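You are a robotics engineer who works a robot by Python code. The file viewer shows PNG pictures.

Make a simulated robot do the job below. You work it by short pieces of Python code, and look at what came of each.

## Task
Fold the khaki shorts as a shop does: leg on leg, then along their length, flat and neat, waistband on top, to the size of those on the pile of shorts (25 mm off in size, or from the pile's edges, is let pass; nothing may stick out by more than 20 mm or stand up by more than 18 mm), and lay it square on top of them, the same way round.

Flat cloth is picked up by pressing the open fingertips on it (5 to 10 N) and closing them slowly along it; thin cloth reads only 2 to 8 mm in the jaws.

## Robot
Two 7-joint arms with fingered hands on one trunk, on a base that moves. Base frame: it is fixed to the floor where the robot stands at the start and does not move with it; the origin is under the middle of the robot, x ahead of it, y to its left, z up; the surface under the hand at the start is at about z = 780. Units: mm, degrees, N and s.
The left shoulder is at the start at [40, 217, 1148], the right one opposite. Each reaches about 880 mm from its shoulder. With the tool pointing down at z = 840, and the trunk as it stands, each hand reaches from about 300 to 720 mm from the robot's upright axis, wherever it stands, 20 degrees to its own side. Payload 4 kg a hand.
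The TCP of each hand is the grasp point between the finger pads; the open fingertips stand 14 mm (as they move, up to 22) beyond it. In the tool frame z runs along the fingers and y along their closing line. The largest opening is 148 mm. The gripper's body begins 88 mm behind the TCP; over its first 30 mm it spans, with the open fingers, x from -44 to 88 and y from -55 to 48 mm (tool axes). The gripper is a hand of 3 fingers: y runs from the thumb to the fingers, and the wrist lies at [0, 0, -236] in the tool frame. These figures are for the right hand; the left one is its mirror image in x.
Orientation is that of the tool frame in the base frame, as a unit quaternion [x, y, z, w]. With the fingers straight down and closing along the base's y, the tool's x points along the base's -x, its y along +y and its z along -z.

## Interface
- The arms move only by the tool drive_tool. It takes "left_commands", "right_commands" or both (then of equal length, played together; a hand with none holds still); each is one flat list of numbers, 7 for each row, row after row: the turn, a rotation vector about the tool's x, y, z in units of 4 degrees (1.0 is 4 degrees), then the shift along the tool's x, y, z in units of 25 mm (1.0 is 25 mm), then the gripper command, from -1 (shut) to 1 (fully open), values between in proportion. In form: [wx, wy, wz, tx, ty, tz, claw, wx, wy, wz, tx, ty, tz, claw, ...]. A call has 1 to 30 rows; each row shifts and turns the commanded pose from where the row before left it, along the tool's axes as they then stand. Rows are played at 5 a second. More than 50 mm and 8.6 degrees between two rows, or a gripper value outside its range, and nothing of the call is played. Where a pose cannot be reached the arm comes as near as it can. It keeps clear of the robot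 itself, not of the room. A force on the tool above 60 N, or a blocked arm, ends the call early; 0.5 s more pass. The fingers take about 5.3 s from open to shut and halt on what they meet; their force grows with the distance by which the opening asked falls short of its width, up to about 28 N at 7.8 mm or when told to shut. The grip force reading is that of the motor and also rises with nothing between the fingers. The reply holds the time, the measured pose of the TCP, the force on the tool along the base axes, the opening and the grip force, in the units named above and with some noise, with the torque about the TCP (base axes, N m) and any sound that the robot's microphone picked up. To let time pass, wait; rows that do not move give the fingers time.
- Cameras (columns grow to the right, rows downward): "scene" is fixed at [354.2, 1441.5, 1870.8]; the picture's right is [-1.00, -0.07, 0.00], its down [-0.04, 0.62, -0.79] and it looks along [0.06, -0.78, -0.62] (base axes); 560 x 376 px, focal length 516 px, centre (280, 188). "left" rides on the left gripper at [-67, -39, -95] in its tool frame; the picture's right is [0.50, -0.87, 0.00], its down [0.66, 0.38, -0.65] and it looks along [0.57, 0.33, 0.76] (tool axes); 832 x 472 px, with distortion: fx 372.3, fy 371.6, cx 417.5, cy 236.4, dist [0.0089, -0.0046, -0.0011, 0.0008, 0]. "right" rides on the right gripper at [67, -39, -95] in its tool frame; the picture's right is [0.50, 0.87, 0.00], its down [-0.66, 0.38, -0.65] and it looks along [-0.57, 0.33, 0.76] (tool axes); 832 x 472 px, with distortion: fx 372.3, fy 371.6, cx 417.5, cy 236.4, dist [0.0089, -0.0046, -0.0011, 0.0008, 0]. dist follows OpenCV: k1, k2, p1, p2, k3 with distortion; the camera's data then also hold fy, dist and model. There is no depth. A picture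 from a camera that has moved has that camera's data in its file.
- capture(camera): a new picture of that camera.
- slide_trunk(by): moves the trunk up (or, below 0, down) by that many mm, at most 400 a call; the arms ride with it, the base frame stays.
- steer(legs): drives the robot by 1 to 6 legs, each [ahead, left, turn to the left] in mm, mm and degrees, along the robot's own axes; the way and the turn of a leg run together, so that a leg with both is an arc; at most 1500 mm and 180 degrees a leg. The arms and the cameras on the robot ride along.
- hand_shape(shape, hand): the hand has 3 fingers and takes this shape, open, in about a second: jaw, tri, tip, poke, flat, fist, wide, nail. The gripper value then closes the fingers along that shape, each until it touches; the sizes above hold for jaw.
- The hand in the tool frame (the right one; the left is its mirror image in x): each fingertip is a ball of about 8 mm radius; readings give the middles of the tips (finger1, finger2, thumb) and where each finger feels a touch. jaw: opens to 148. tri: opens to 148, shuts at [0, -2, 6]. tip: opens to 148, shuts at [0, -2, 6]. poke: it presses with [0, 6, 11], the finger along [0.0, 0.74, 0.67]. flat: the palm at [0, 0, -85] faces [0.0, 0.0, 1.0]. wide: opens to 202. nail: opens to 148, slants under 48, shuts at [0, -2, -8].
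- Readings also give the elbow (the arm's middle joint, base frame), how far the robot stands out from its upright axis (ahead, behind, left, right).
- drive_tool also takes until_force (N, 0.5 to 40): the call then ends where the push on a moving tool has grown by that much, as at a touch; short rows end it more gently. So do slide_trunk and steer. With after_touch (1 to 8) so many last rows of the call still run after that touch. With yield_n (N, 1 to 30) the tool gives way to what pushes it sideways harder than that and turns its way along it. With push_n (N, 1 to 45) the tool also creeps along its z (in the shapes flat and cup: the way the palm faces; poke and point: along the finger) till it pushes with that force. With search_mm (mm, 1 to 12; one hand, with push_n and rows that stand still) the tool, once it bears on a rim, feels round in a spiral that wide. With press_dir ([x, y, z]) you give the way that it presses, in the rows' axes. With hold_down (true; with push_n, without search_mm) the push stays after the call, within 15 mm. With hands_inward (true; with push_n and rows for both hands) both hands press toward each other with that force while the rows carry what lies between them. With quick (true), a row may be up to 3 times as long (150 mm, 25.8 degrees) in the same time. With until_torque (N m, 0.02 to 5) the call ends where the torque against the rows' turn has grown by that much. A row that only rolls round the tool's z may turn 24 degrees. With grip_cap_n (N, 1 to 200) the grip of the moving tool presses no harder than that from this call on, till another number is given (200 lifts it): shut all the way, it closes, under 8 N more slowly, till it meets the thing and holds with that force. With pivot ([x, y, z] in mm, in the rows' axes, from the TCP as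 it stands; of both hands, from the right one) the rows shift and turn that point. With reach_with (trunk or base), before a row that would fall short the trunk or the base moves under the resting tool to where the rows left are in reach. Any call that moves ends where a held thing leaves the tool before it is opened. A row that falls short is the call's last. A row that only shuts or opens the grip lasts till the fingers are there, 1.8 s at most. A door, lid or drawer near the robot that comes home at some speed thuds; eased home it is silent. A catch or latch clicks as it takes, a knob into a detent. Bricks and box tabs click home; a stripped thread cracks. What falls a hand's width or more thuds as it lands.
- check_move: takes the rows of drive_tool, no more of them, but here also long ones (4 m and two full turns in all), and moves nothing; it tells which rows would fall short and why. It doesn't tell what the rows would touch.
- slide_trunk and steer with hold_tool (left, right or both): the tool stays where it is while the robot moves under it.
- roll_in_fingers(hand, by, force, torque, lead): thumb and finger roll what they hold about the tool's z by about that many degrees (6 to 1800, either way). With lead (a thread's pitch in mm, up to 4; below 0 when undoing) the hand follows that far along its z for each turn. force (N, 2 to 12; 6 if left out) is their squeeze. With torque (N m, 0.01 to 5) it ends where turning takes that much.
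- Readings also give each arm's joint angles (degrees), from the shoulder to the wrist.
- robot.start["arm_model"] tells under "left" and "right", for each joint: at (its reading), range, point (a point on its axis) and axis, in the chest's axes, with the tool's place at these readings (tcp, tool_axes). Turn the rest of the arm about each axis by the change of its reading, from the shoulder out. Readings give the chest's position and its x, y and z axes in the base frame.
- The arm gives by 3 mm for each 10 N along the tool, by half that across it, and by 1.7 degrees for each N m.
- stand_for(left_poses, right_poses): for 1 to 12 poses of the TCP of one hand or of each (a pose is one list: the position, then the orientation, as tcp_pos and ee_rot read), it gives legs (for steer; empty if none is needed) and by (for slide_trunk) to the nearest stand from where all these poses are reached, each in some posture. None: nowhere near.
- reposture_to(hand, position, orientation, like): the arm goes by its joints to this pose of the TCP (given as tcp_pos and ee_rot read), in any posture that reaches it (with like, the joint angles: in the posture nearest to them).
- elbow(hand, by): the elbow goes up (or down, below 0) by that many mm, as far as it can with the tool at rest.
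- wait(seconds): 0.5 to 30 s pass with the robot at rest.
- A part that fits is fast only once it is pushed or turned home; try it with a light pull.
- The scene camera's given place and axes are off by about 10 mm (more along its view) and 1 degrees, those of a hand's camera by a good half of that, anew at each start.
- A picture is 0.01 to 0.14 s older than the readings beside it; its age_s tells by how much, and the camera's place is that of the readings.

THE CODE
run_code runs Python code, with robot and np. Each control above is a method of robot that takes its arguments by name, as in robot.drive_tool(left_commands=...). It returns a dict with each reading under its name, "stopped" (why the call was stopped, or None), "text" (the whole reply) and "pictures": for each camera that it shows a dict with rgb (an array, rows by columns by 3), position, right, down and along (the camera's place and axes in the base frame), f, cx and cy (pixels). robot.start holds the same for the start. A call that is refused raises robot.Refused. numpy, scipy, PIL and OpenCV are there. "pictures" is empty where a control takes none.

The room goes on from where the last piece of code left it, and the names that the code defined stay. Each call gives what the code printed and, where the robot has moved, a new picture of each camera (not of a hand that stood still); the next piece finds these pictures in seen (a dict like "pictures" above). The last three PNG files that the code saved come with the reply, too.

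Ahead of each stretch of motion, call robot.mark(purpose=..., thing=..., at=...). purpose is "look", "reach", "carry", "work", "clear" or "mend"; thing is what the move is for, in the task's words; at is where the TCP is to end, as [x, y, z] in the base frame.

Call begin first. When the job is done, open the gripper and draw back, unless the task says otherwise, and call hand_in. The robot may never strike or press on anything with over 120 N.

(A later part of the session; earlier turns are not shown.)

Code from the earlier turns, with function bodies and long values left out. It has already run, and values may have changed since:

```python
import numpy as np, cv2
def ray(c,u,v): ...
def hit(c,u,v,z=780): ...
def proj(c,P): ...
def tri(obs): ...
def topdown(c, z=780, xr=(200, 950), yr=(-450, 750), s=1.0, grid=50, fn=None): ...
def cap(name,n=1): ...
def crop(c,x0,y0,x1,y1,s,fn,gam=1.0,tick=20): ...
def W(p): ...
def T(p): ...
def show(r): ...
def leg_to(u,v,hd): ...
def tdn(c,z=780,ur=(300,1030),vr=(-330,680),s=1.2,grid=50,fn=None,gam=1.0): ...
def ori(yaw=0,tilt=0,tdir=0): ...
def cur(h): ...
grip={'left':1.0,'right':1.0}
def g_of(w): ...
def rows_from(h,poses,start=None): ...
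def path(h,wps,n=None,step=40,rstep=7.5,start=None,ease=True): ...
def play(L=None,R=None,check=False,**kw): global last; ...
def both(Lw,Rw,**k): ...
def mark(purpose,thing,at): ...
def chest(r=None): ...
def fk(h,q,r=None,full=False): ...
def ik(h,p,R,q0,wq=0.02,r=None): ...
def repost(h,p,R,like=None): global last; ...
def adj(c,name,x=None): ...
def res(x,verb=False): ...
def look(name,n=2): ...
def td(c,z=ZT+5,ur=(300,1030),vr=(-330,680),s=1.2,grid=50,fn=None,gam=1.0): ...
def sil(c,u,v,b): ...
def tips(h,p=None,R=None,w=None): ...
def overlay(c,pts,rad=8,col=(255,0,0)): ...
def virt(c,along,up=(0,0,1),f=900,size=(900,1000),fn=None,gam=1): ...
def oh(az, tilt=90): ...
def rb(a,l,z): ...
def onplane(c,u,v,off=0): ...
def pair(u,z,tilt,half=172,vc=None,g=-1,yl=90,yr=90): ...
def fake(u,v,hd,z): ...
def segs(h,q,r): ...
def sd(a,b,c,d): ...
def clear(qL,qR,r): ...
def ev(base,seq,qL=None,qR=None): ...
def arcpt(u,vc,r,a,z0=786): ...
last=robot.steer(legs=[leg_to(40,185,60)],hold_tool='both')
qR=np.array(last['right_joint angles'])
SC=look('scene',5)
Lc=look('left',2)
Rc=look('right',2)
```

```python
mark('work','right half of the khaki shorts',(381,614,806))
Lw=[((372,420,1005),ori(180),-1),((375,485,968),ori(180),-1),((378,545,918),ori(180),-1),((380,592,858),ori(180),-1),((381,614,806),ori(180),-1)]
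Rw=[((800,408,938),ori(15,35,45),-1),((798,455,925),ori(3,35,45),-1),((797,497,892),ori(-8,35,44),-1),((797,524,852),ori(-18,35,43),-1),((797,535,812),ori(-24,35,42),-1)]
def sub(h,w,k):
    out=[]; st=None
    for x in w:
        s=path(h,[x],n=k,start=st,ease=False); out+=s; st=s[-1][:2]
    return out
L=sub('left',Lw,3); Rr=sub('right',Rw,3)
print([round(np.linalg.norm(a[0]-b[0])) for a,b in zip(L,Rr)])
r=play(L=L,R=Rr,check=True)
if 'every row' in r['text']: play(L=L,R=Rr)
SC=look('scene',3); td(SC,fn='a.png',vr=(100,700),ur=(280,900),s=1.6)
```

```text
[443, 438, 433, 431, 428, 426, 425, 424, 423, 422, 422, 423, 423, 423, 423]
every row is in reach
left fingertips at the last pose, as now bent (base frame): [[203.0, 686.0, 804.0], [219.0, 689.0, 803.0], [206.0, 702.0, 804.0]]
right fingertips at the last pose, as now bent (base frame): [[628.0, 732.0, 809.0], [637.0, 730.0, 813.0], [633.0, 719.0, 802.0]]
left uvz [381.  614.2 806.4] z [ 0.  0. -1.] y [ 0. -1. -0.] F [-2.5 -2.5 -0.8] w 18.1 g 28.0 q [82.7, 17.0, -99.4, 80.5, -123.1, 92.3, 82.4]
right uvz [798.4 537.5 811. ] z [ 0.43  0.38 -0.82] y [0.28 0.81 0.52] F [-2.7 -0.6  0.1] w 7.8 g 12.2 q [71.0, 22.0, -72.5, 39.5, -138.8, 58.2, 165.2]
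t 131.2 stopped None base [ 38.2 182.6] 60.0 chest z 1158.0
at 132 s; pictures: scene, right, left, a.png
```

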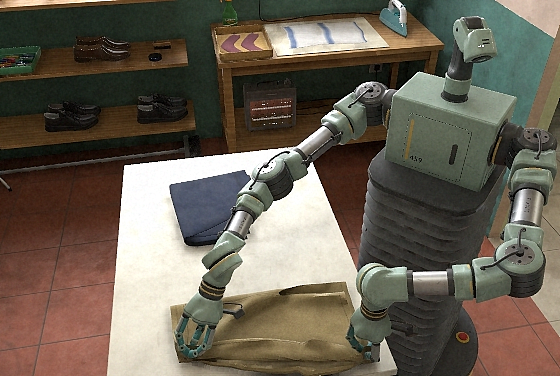

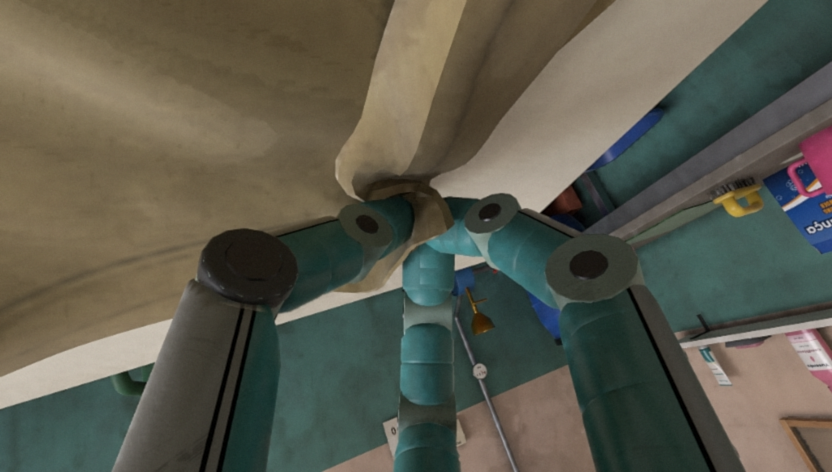

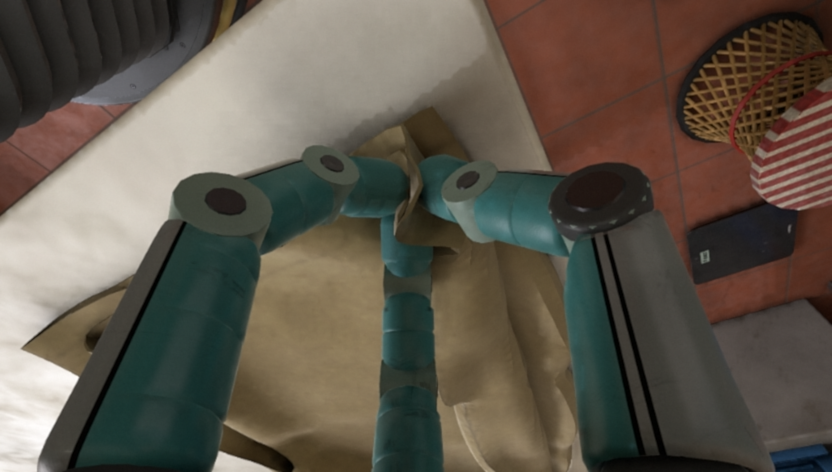

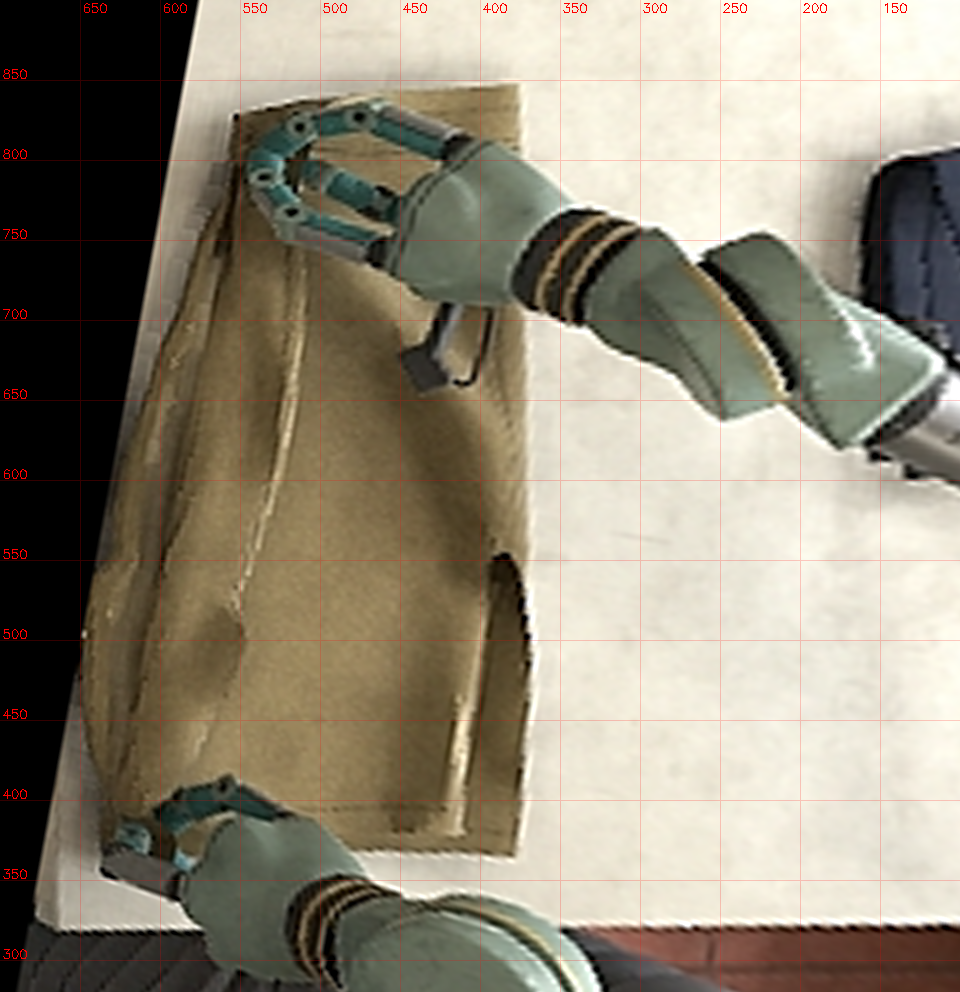

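```python
SC=look('scene',5); crop(SC,160,265,390,376,6,'a.png',0.7,20)
Lc=look('left',3); crop(Lc,0,250,330,472,4,'b.png',0.7,20); crop(Lc,320,90,620,472,3,'c.png',0.7,20)
```

```text
at 132 s; pictures: a.png, b.png, c.png
```

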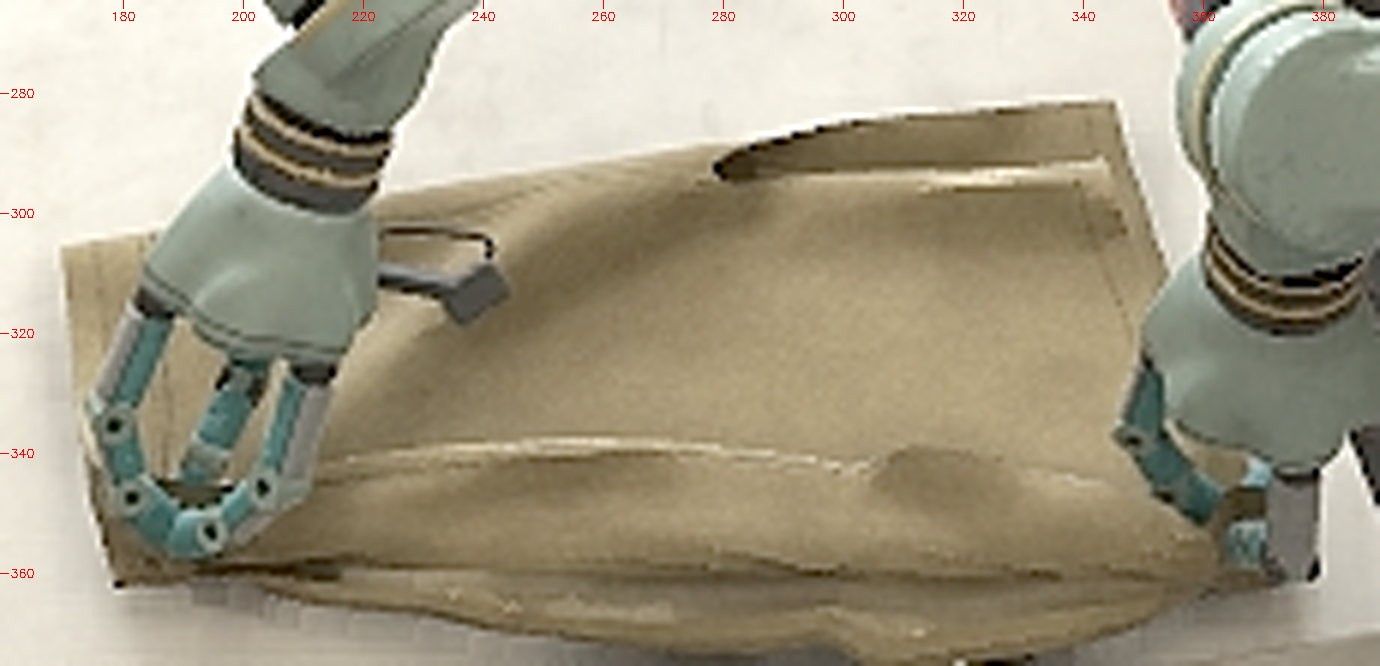

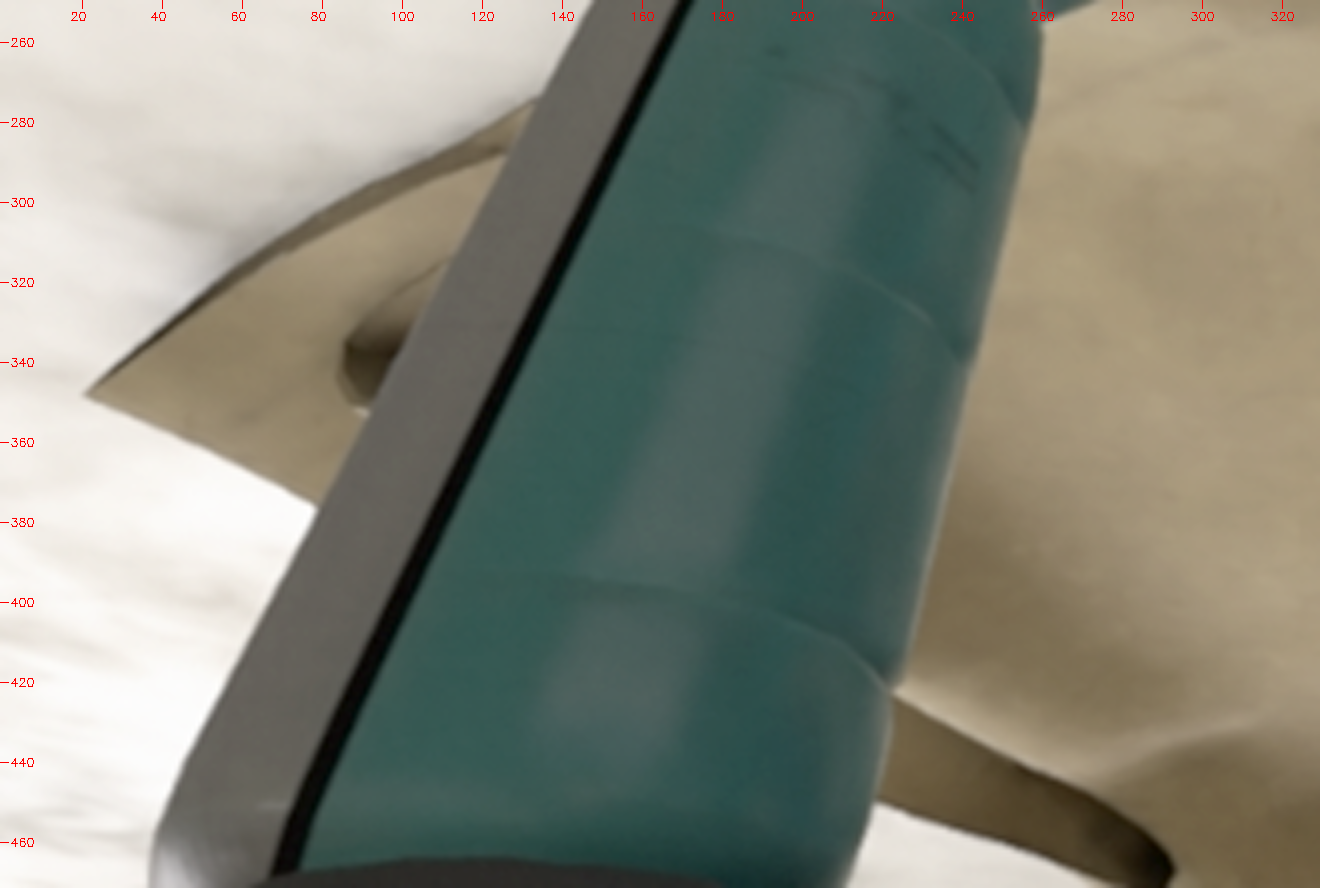

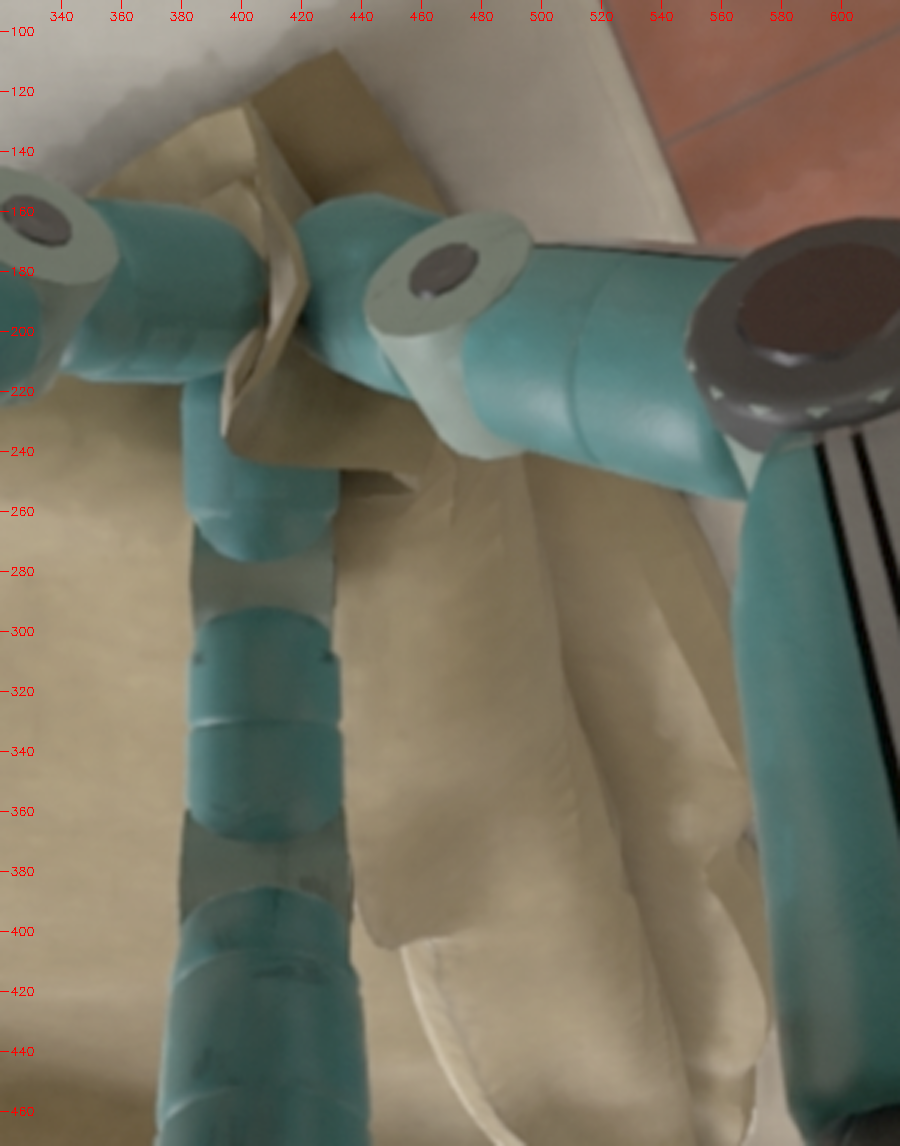

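```python
mark('clear','right half of the khaki shorts',(430,600,940))
pl,Rl=cur('left'); pr,Rr_=cur('right')
gs=[g_of(w) for w in (18,26,33,38,38)]
L=[(pl+[0,0,0.6*i],Rl,g) for i,g in enumerate(gs,1)]
Rr=[(pr+[0.6*i,0,1.8*i],Rr_,g) for i,g in enumerate(gs,1)]
grip['left']=grip['right']=g_of(38)
L+=path('left',[(pl+[0,16,10],Rl),(pl+[0,30,35],Rl)],n=4,start=L[-1][:2])
Rr+=path('right',[(pr+[8,12,18],Rr_),(pr+[12,20,45],Rr_)],n=4,start=Rr[-1][:2])
L+=path('left',[((420,590,950),ori(178),g_of(60))],n=9,start=L[-1][:2])
Rr+=path('right',[((740,400,980),ori(40,20,45),g_of(60))],n=9,start=Rr[-1][:2])
r=play(L=L,R=Rr,check=True)
if 'every row' in r['text']: play(L=L,R=Rr)
SC=look('scene',3); td(SC,z=790,fn='a.png',vr=(250,700),ur=(300,900),s=1.8)
```

```text
every row is in reach
left fingertips at the last pose, as now bent (base frame): [[247.0, 673.0, 948.0], [262.0, 675.0, 947.0], [251.0, 688.0, 948.0]]
right fingertips at the last pose, as now bent (base frame): [[605.0, 576.0, 974.0], [609.0, 584.0, 979.0], [621.0, 572.0, 975.0]]
left uvz [420.9 589.9 949.7] z [-0.  0. -1.] y [-0.03 -1.   -0.  ] F [-3.4 -2.  -2.1] w 58.3 g 0.0 q [96.9, 10.8, -96.1, 75.8, -115.8, 105.2, 74.5]
right uvz [738.8 398.6 979.4] z [ 0.24  0.24 -0.94] y [-0.65  0.76  0.04] F [-0.3  0.7 -0.7] w 57.8 g 0.0 q [95.6, 47.5, -90.9, 79.7, -124.7, 91.4, 101.0]
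t 135.8 stopped None base [ 38.2 182.6] 60.0 chest z 1158.6
at 136 s; pictures: scene, right, left, a.png
```

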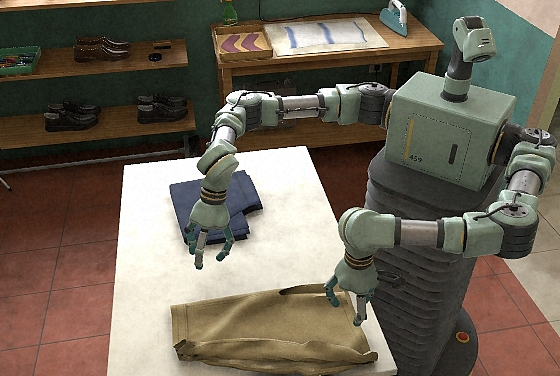

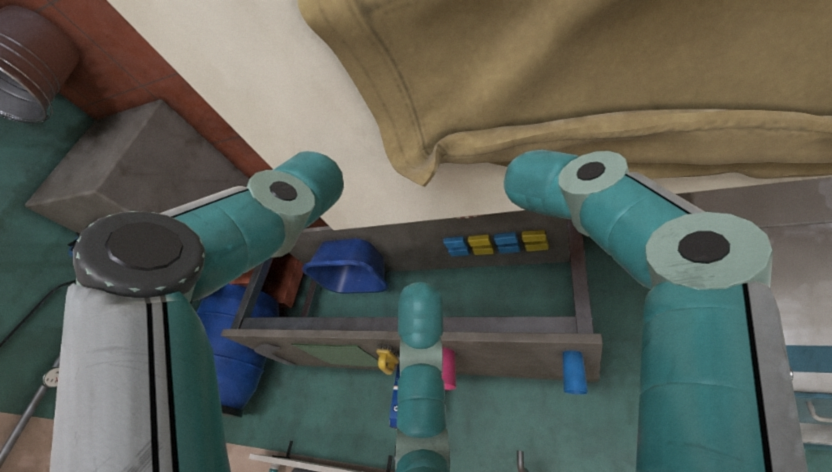

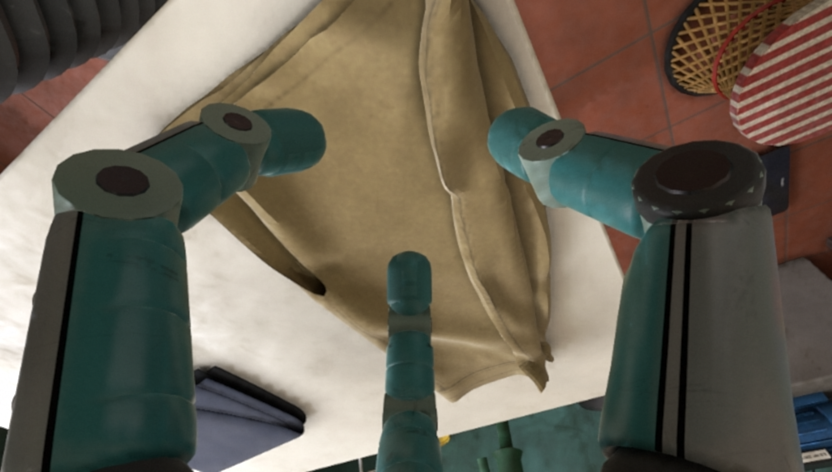

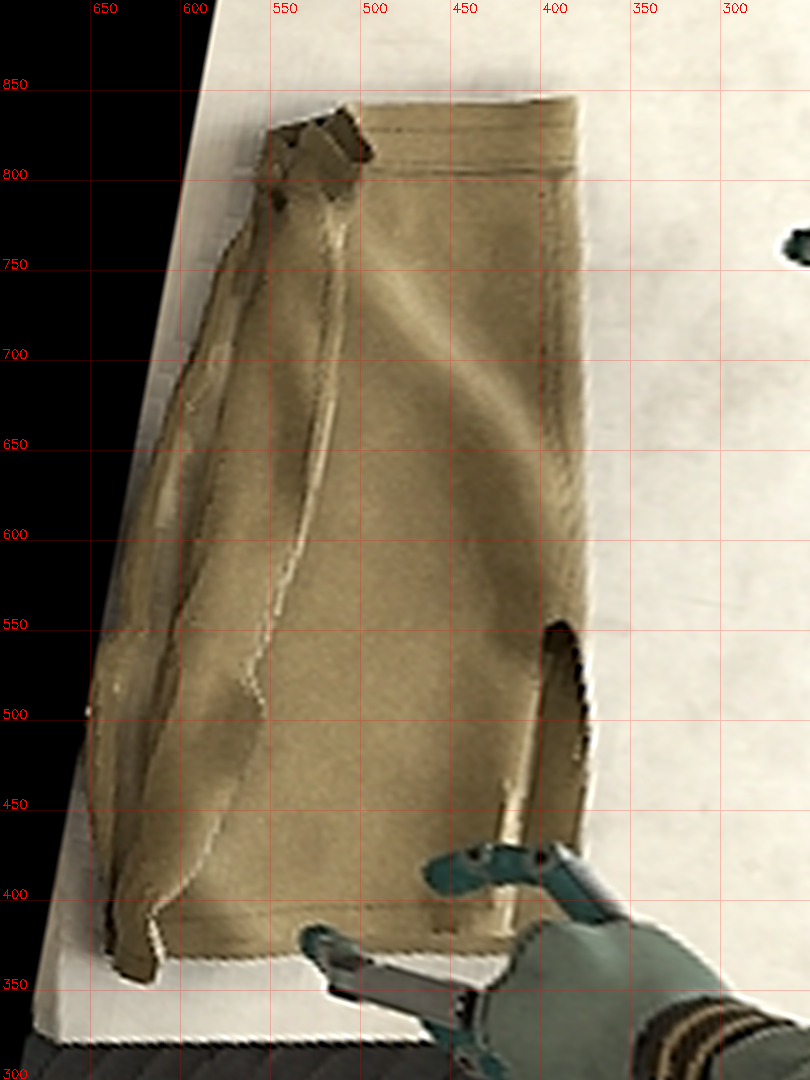

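```python
SC=look('scene',5); Lc=look('left',3); Rc=look('right',3)
crop(SC,160,275,390,376,6,'a.png',0.7,10)
td(Lc,z=790,fn='b.png',vr=(330,700),ur=(330,900),s=1.8)
td(Rc,z=790,fn='c.png',vr=(330,700),ur=(330,900),s=1.8)
print(Lc['position'],Rc['position'],SC['position'])
```

```text
[ 359.79423395  632.33411775 1046.29859949] [ 695.85699888  301.44156677 1043.19026358] [ 714.35604657 1304.74198554 1879.03797779]
at 136 s; pictures: a.png, b.png, c.png
```

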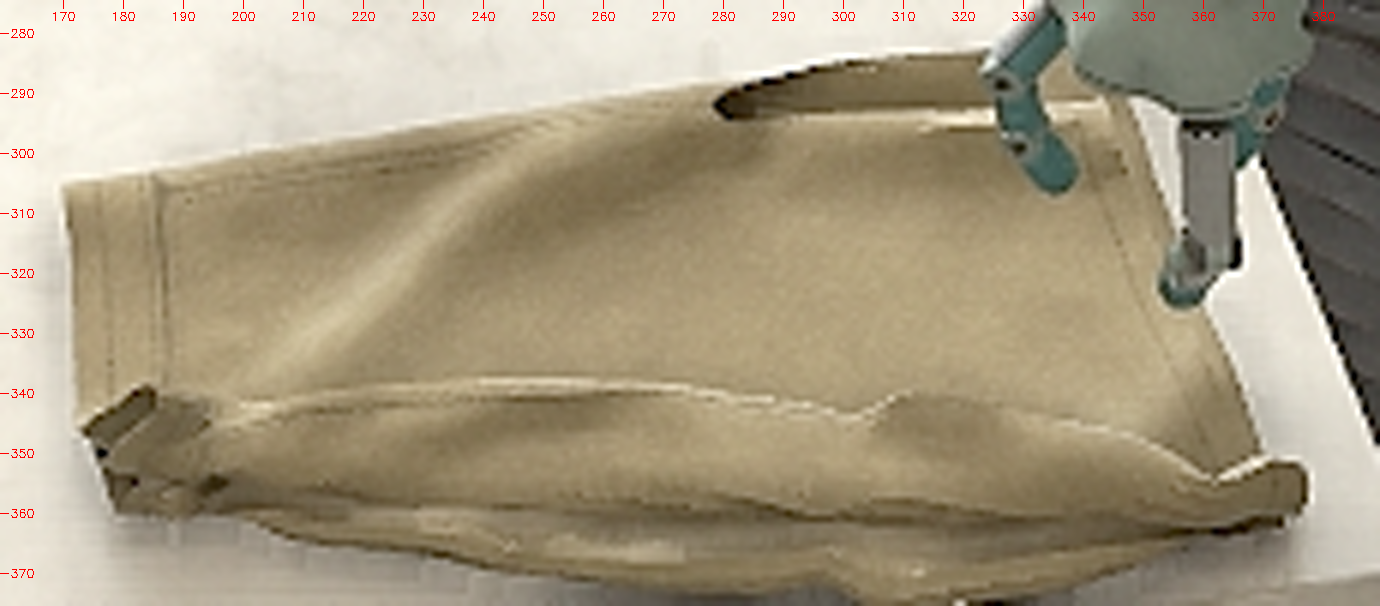

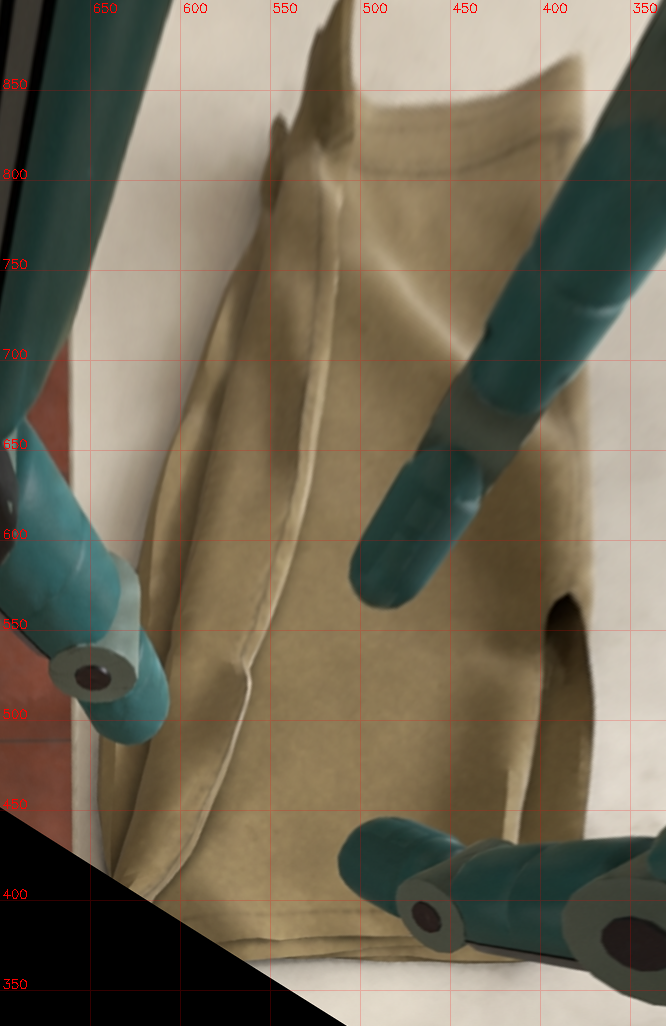

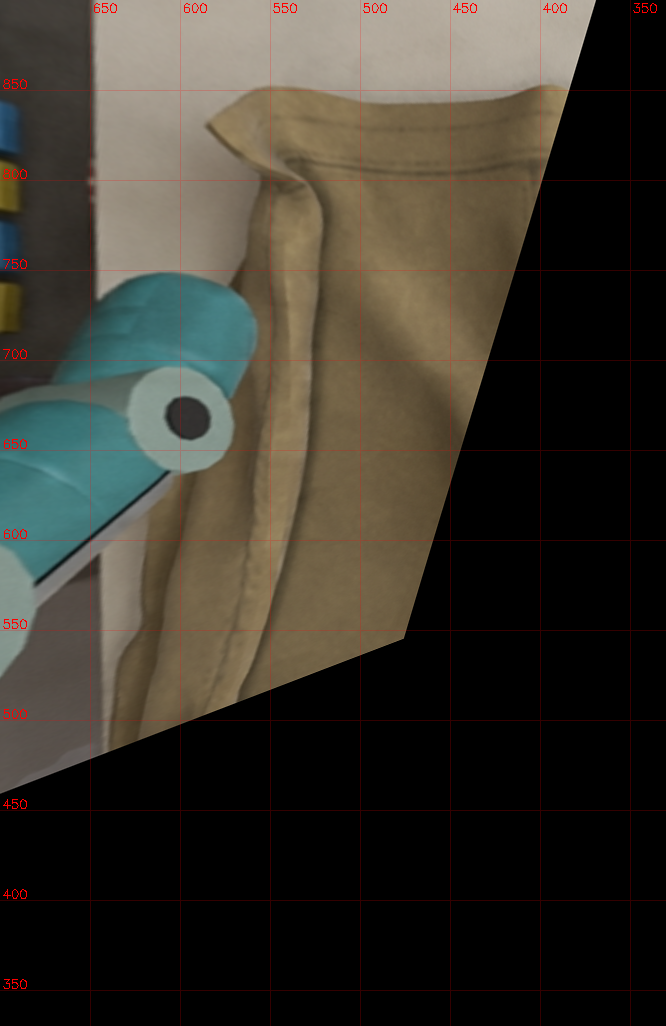

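```python
mark('mend','side edge of the top leg',(570,562,860))
last=robot.steer(legs=[leg_to(35,500,15.3)]); show(last)
L,Rr=both([((570,562,860),ori(-10),g_of(44))],[((465,424,860),ori(0),g_of(40))])
print(len(L))
r=play(L=L,R=Rr,check=True)
```

```text
left uvz [594.4 518.8 949.6] z [-0.  0. -1.] y [-0.73 -0.68 -0.  ] F [-3.9  0.3 -2.1] w 58.3 g 0.0 q [96.9, 10.9, -96.2, 75.8, -115.8, 105.2, 74.5]
right uvz [681.3 157.7 979.6] z [ 0.34  0.   -0.94] y [0.09 1.   0.04] F [ 0.2  0.6 -0.3] w 57.8 g 0.1 q [95.5, 47.5, -90.8, 79.6, -124.7, 91.5, 101.1]
t 138.8 stopped None base [ 37.7 503.2] 14.8 chest z 1158.6
22
every row is in reach
left fingertips at the last pose, as now bent (base frame): [[436.0, 712.0, 854.0], [371.0, 706.0, 854.0], [408.0, 652.0, 854.0]]
right fingertips at the last pose, as now bent (base frame): [[303.0, 540.0, 854.0], [367.0, 557.0, 854.0], [350.0, 494.0, 854.0]]
at 139 s; pictures: scene, right, left
```

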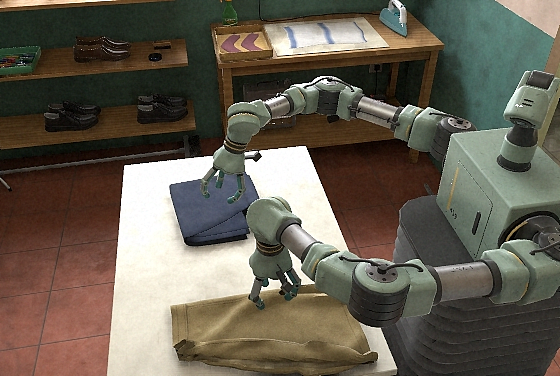

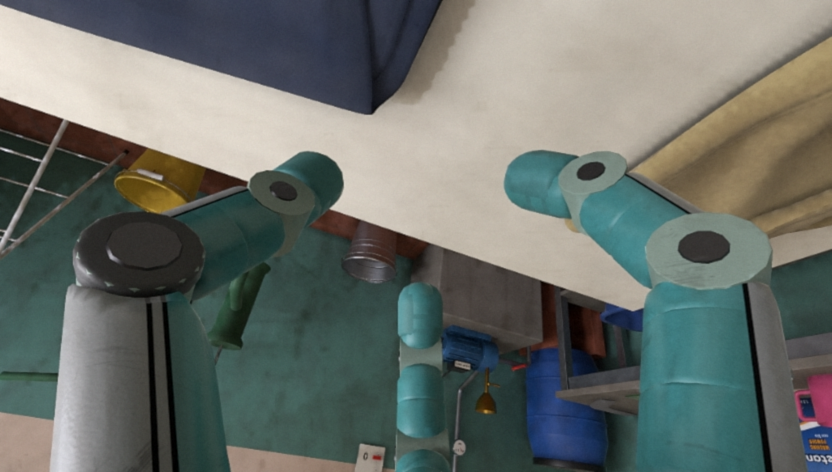

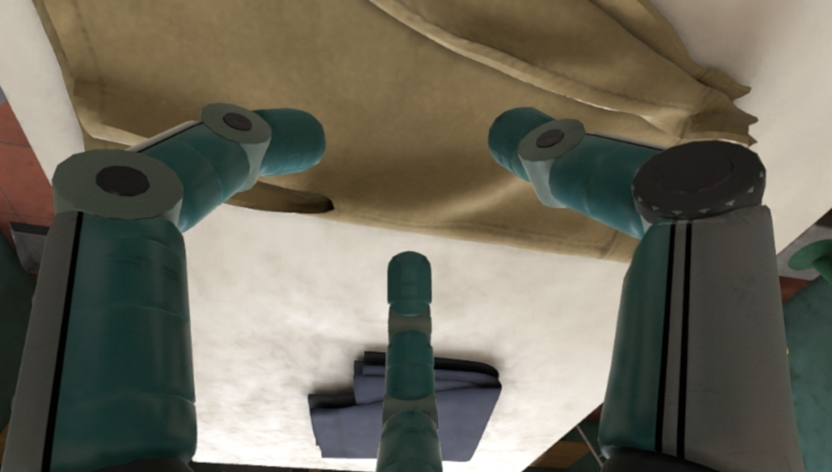

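```python
mark('mend','side edge of the top leg',(570,552,845))
L,Rr=both([((570,552,845),ori(166),g_of(46))],[((560,330,930),ori(0,5,0),g_of(46)),((465,424,845),ori(0),g_of(40))])
r=play(L=L,R=Rr,check=True)
if 'every row' in r['text']: play(L=L,R=Rr)
Lc=look('left',2); Rc=look('right',2)
crop(overlay(Lc,tips('left',(570,552,802),ori(166),46)),240,0,600,330,3.3,'a.png',0.8)
crop(overlay(Rc,tips('right',(465,424,802),ori(0),40)),240,0,600,330,3.3,'b.png',0.8)
```

```text
every row is in reach
left fingertips at the last pose, as now bent (base frame): [[375.0, 661.0, 838.0], [441.0, 662.0, 839.0], [407.0, 718.0, 838.0]]
right fingertips at the last pose, as now bent (base frame): [[303.0, 539.0, 839.0], [367.0, 557.0, 839.0], [350.0, 494.0, 839.0]]
left uvz [569.3 552.6 844.5] z [-0.  0. -1.] y [-0.24 -0.97 -0.  ] F [-4.   0.1 -1.9] w 46.4 g 0.0 q [84.0, 17.3, -94.6, 85.2, -126.4, 100.1, 114.0]
right uvz [465.5 423.9 844.8] z [ 0.  0. -1.] y [0. 1. 0.] F [0.3 0.4 0.4] w 40.2 g 0.0 q [81.2, 26.6, -93.3, 112.7, -133.0, 104.2, 143.6]
t 142.2 stopped None base [ 37.7 503.2] 14.8 chest z 1158.6
at 142 s; pictures: scene, right, left, a.png, b.png
```

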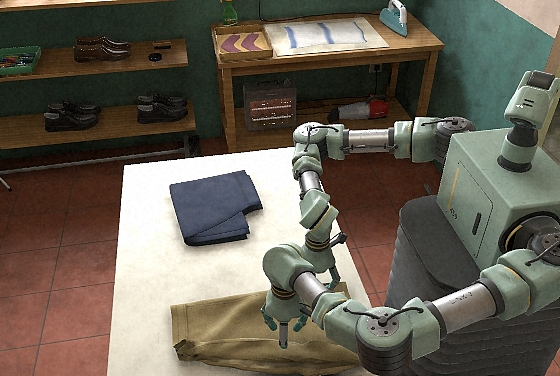

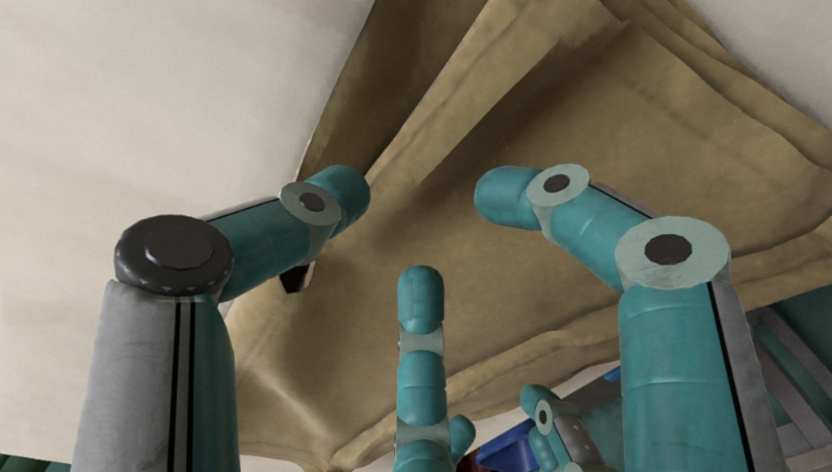

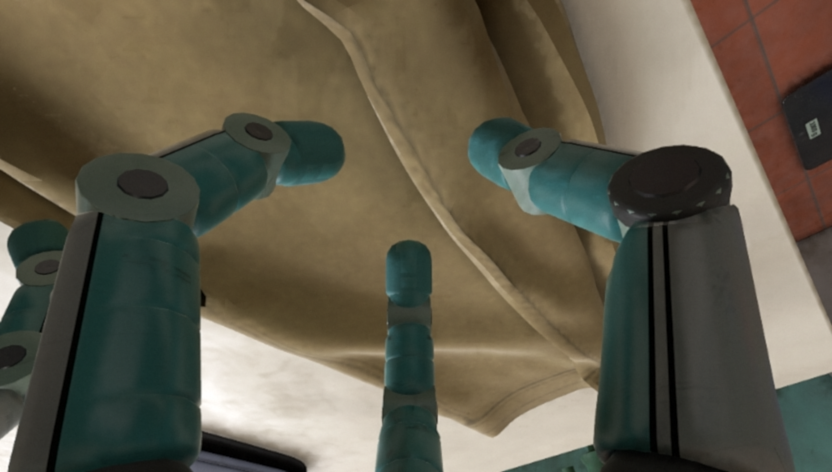

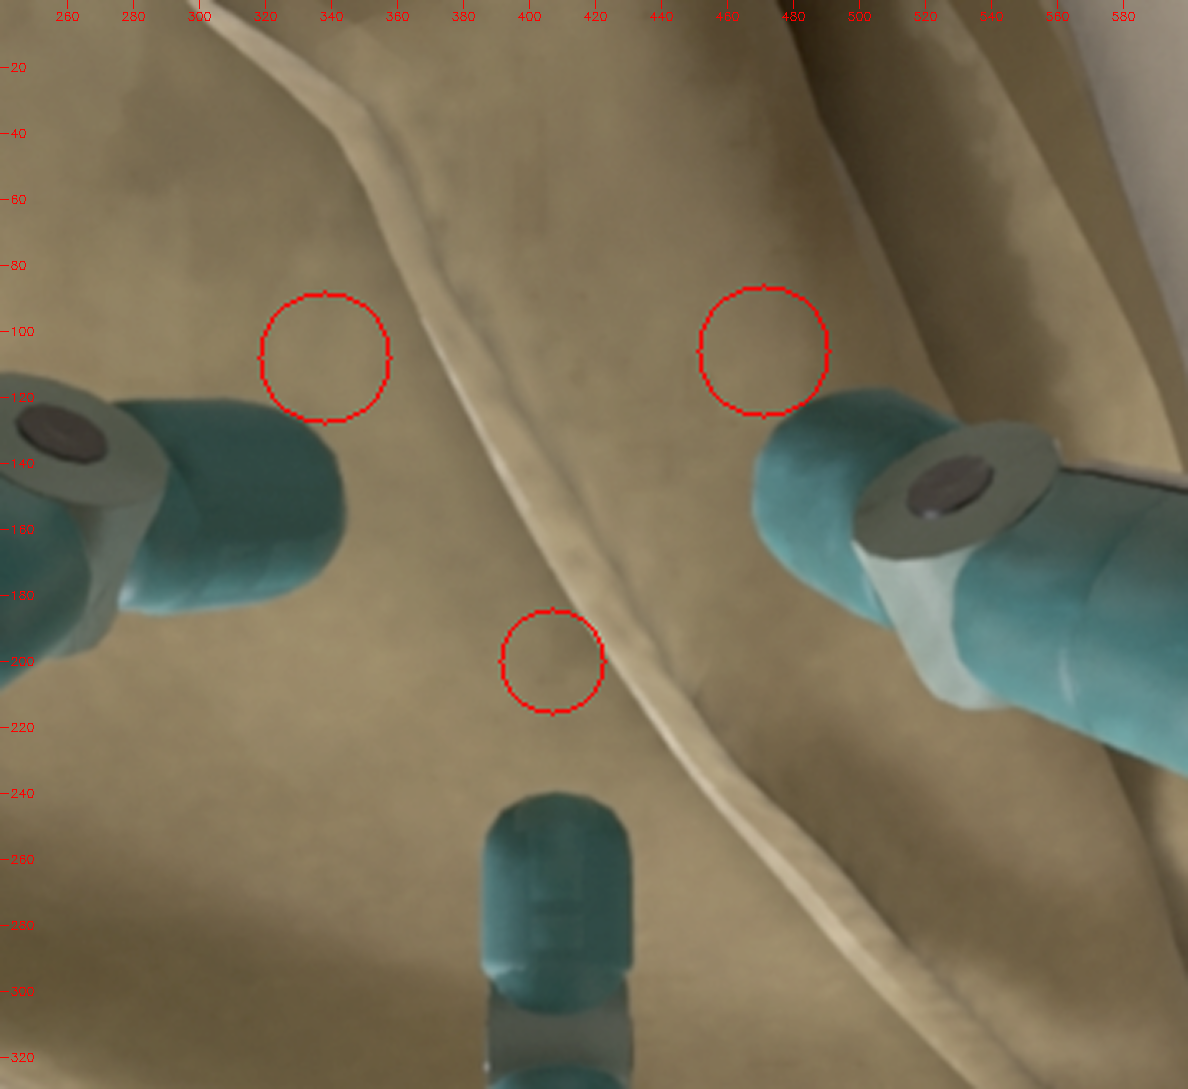

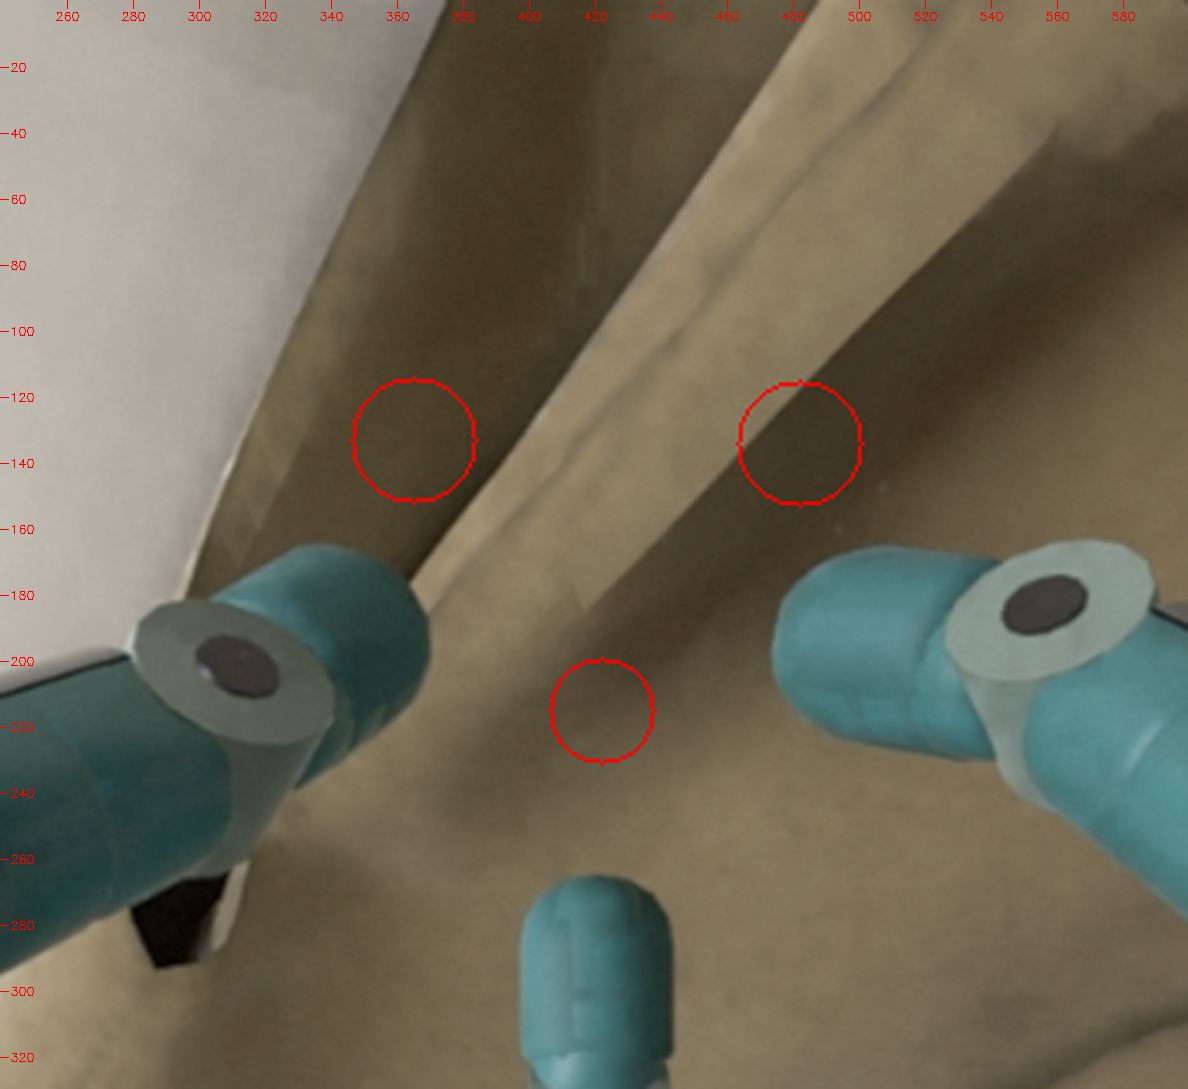

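```python
mark('mend','side edge of the top leg',(570,551,801))
pl=np.array([570,551,801.]); pr=np.array([465,426,801.])
L=path('left',[(pl,ori(166),g_of(46))],n=4); Rr=path('right',[(pr,ori(0),g_of(40))],n=4)
L+=[(pl+[0,0,-2.5*min(i,8)/8],ori(166),x) for i,x in enumerate(list(np.linspace(g_of(46),-1,10))+[-1]*3)]
Rr+=[(pr+[0,0,-2.5*min(i,8)/8],ori(0),x) for i,x in enumerate(list(np.linspace(g_of(40),-1,10))+[-1]*3)]
play(L=L,R=Rr); print(last['left_fingertips'],last['right_fingertips'])
```

```text
left uvz [570.5 550.6 799.6] z [ 0. -0. -1.] y [-0.24 -0.97  0.  ] F [-4.4  0.8 -0.5] w 14.6 g 27.6 q [79.2, 16.4, -95.3, 82.3, -128.6, 95.8, 114.5]
right uvz [465.5 425.3 798.9] z [-0.   -0.01 -1.  ] y [ 0.    1.   -0.01] F [-0.2  0.3  0.5] w 11.1 g 28.5 q [77.3, 25.5, -96.6, 109.6, -135.8, 99.7, 144.7]
t 146.8 stopped None base [ 37.7 503.2] 14.8 chest z 1158.9
[[-3.8, 4.9, 0.7], [6.1, 4.2, 2.2], [0.1, -9.7, 2.4]] [[7.2, 3.9, 2.9], [-5.2, 4.2, 3.5], [-0.1, -8.6, 4.1]]
at 147 s; pictures: scene, right, left
```

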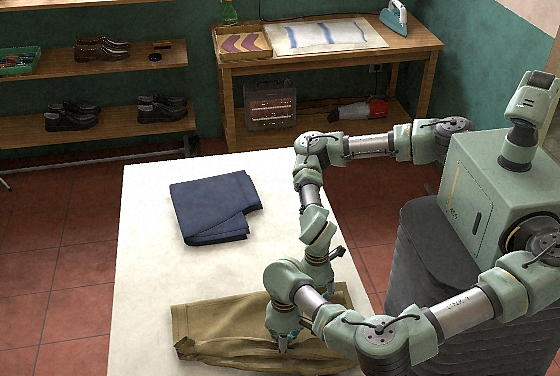

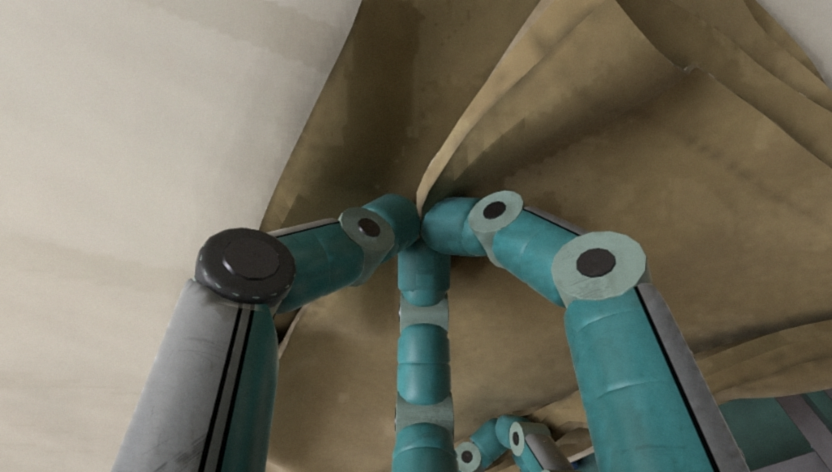

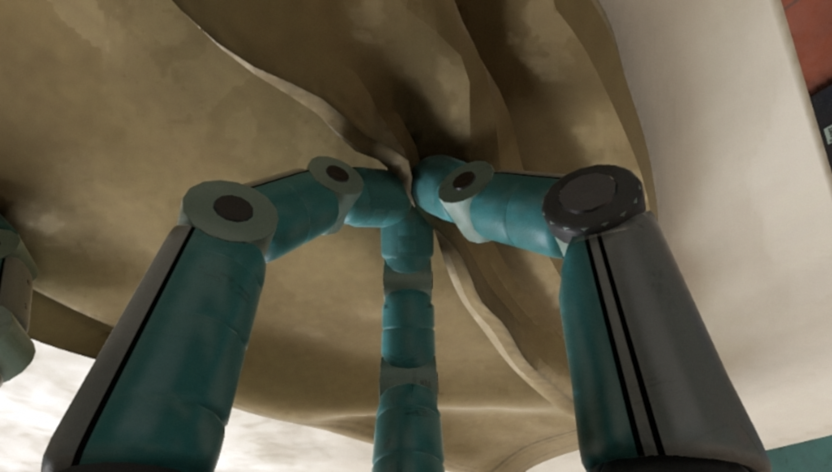

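```python
mark('mend','top leg of the khaki shorts',(570,632,806))
Lw=[((570,556,835),ori(166),-1),((570,575,858),ori(166),-1),((570,605,855),ori(166),-1),((570,625,832),ori(166),-1),((570,632,806),ori(166),-1)]
Rw=[((465,415,816),ori(0),-1),((464,395,820),ori(0),-1),((463,383,816),ori(0),-1),((463,381,808),ori(0),-1),((463,381,802),ori(0),-1)]
play(L=sub('left',Lw,3),R=sub('right',Rw,3))
SC=look('scene',3); td(SC,z=790,fn='a.png',vr=(250,700),ur=(300,900),s=1.8)
```

```text
left uvz [569.5 631.9 805.1] z [-0.01  0.   -1.  ] y [-0.24 -0.97 -0.  ] F [-4.5 -2.3 -0.9] w 14.6 g 28.0 q [80.2, 27.4, -95.8, 88.5, -127.5, 95.4, 109.9]
right uvz [463.2 381.  801.2] z [ 0.    0.01 -1.  ] y [0.   1.   0.01] F [0.5 1.3 0.4] w 10.8 g 28.1 q [77.2, 32.8, -96.3, 113.4, -135.6, 98.4, 141.7]
t 150.4 stopped None base [ 37.7 503.2] 14.8 chest z 1158.9
at 150 s; pictures: scene, right, left, a.png
```

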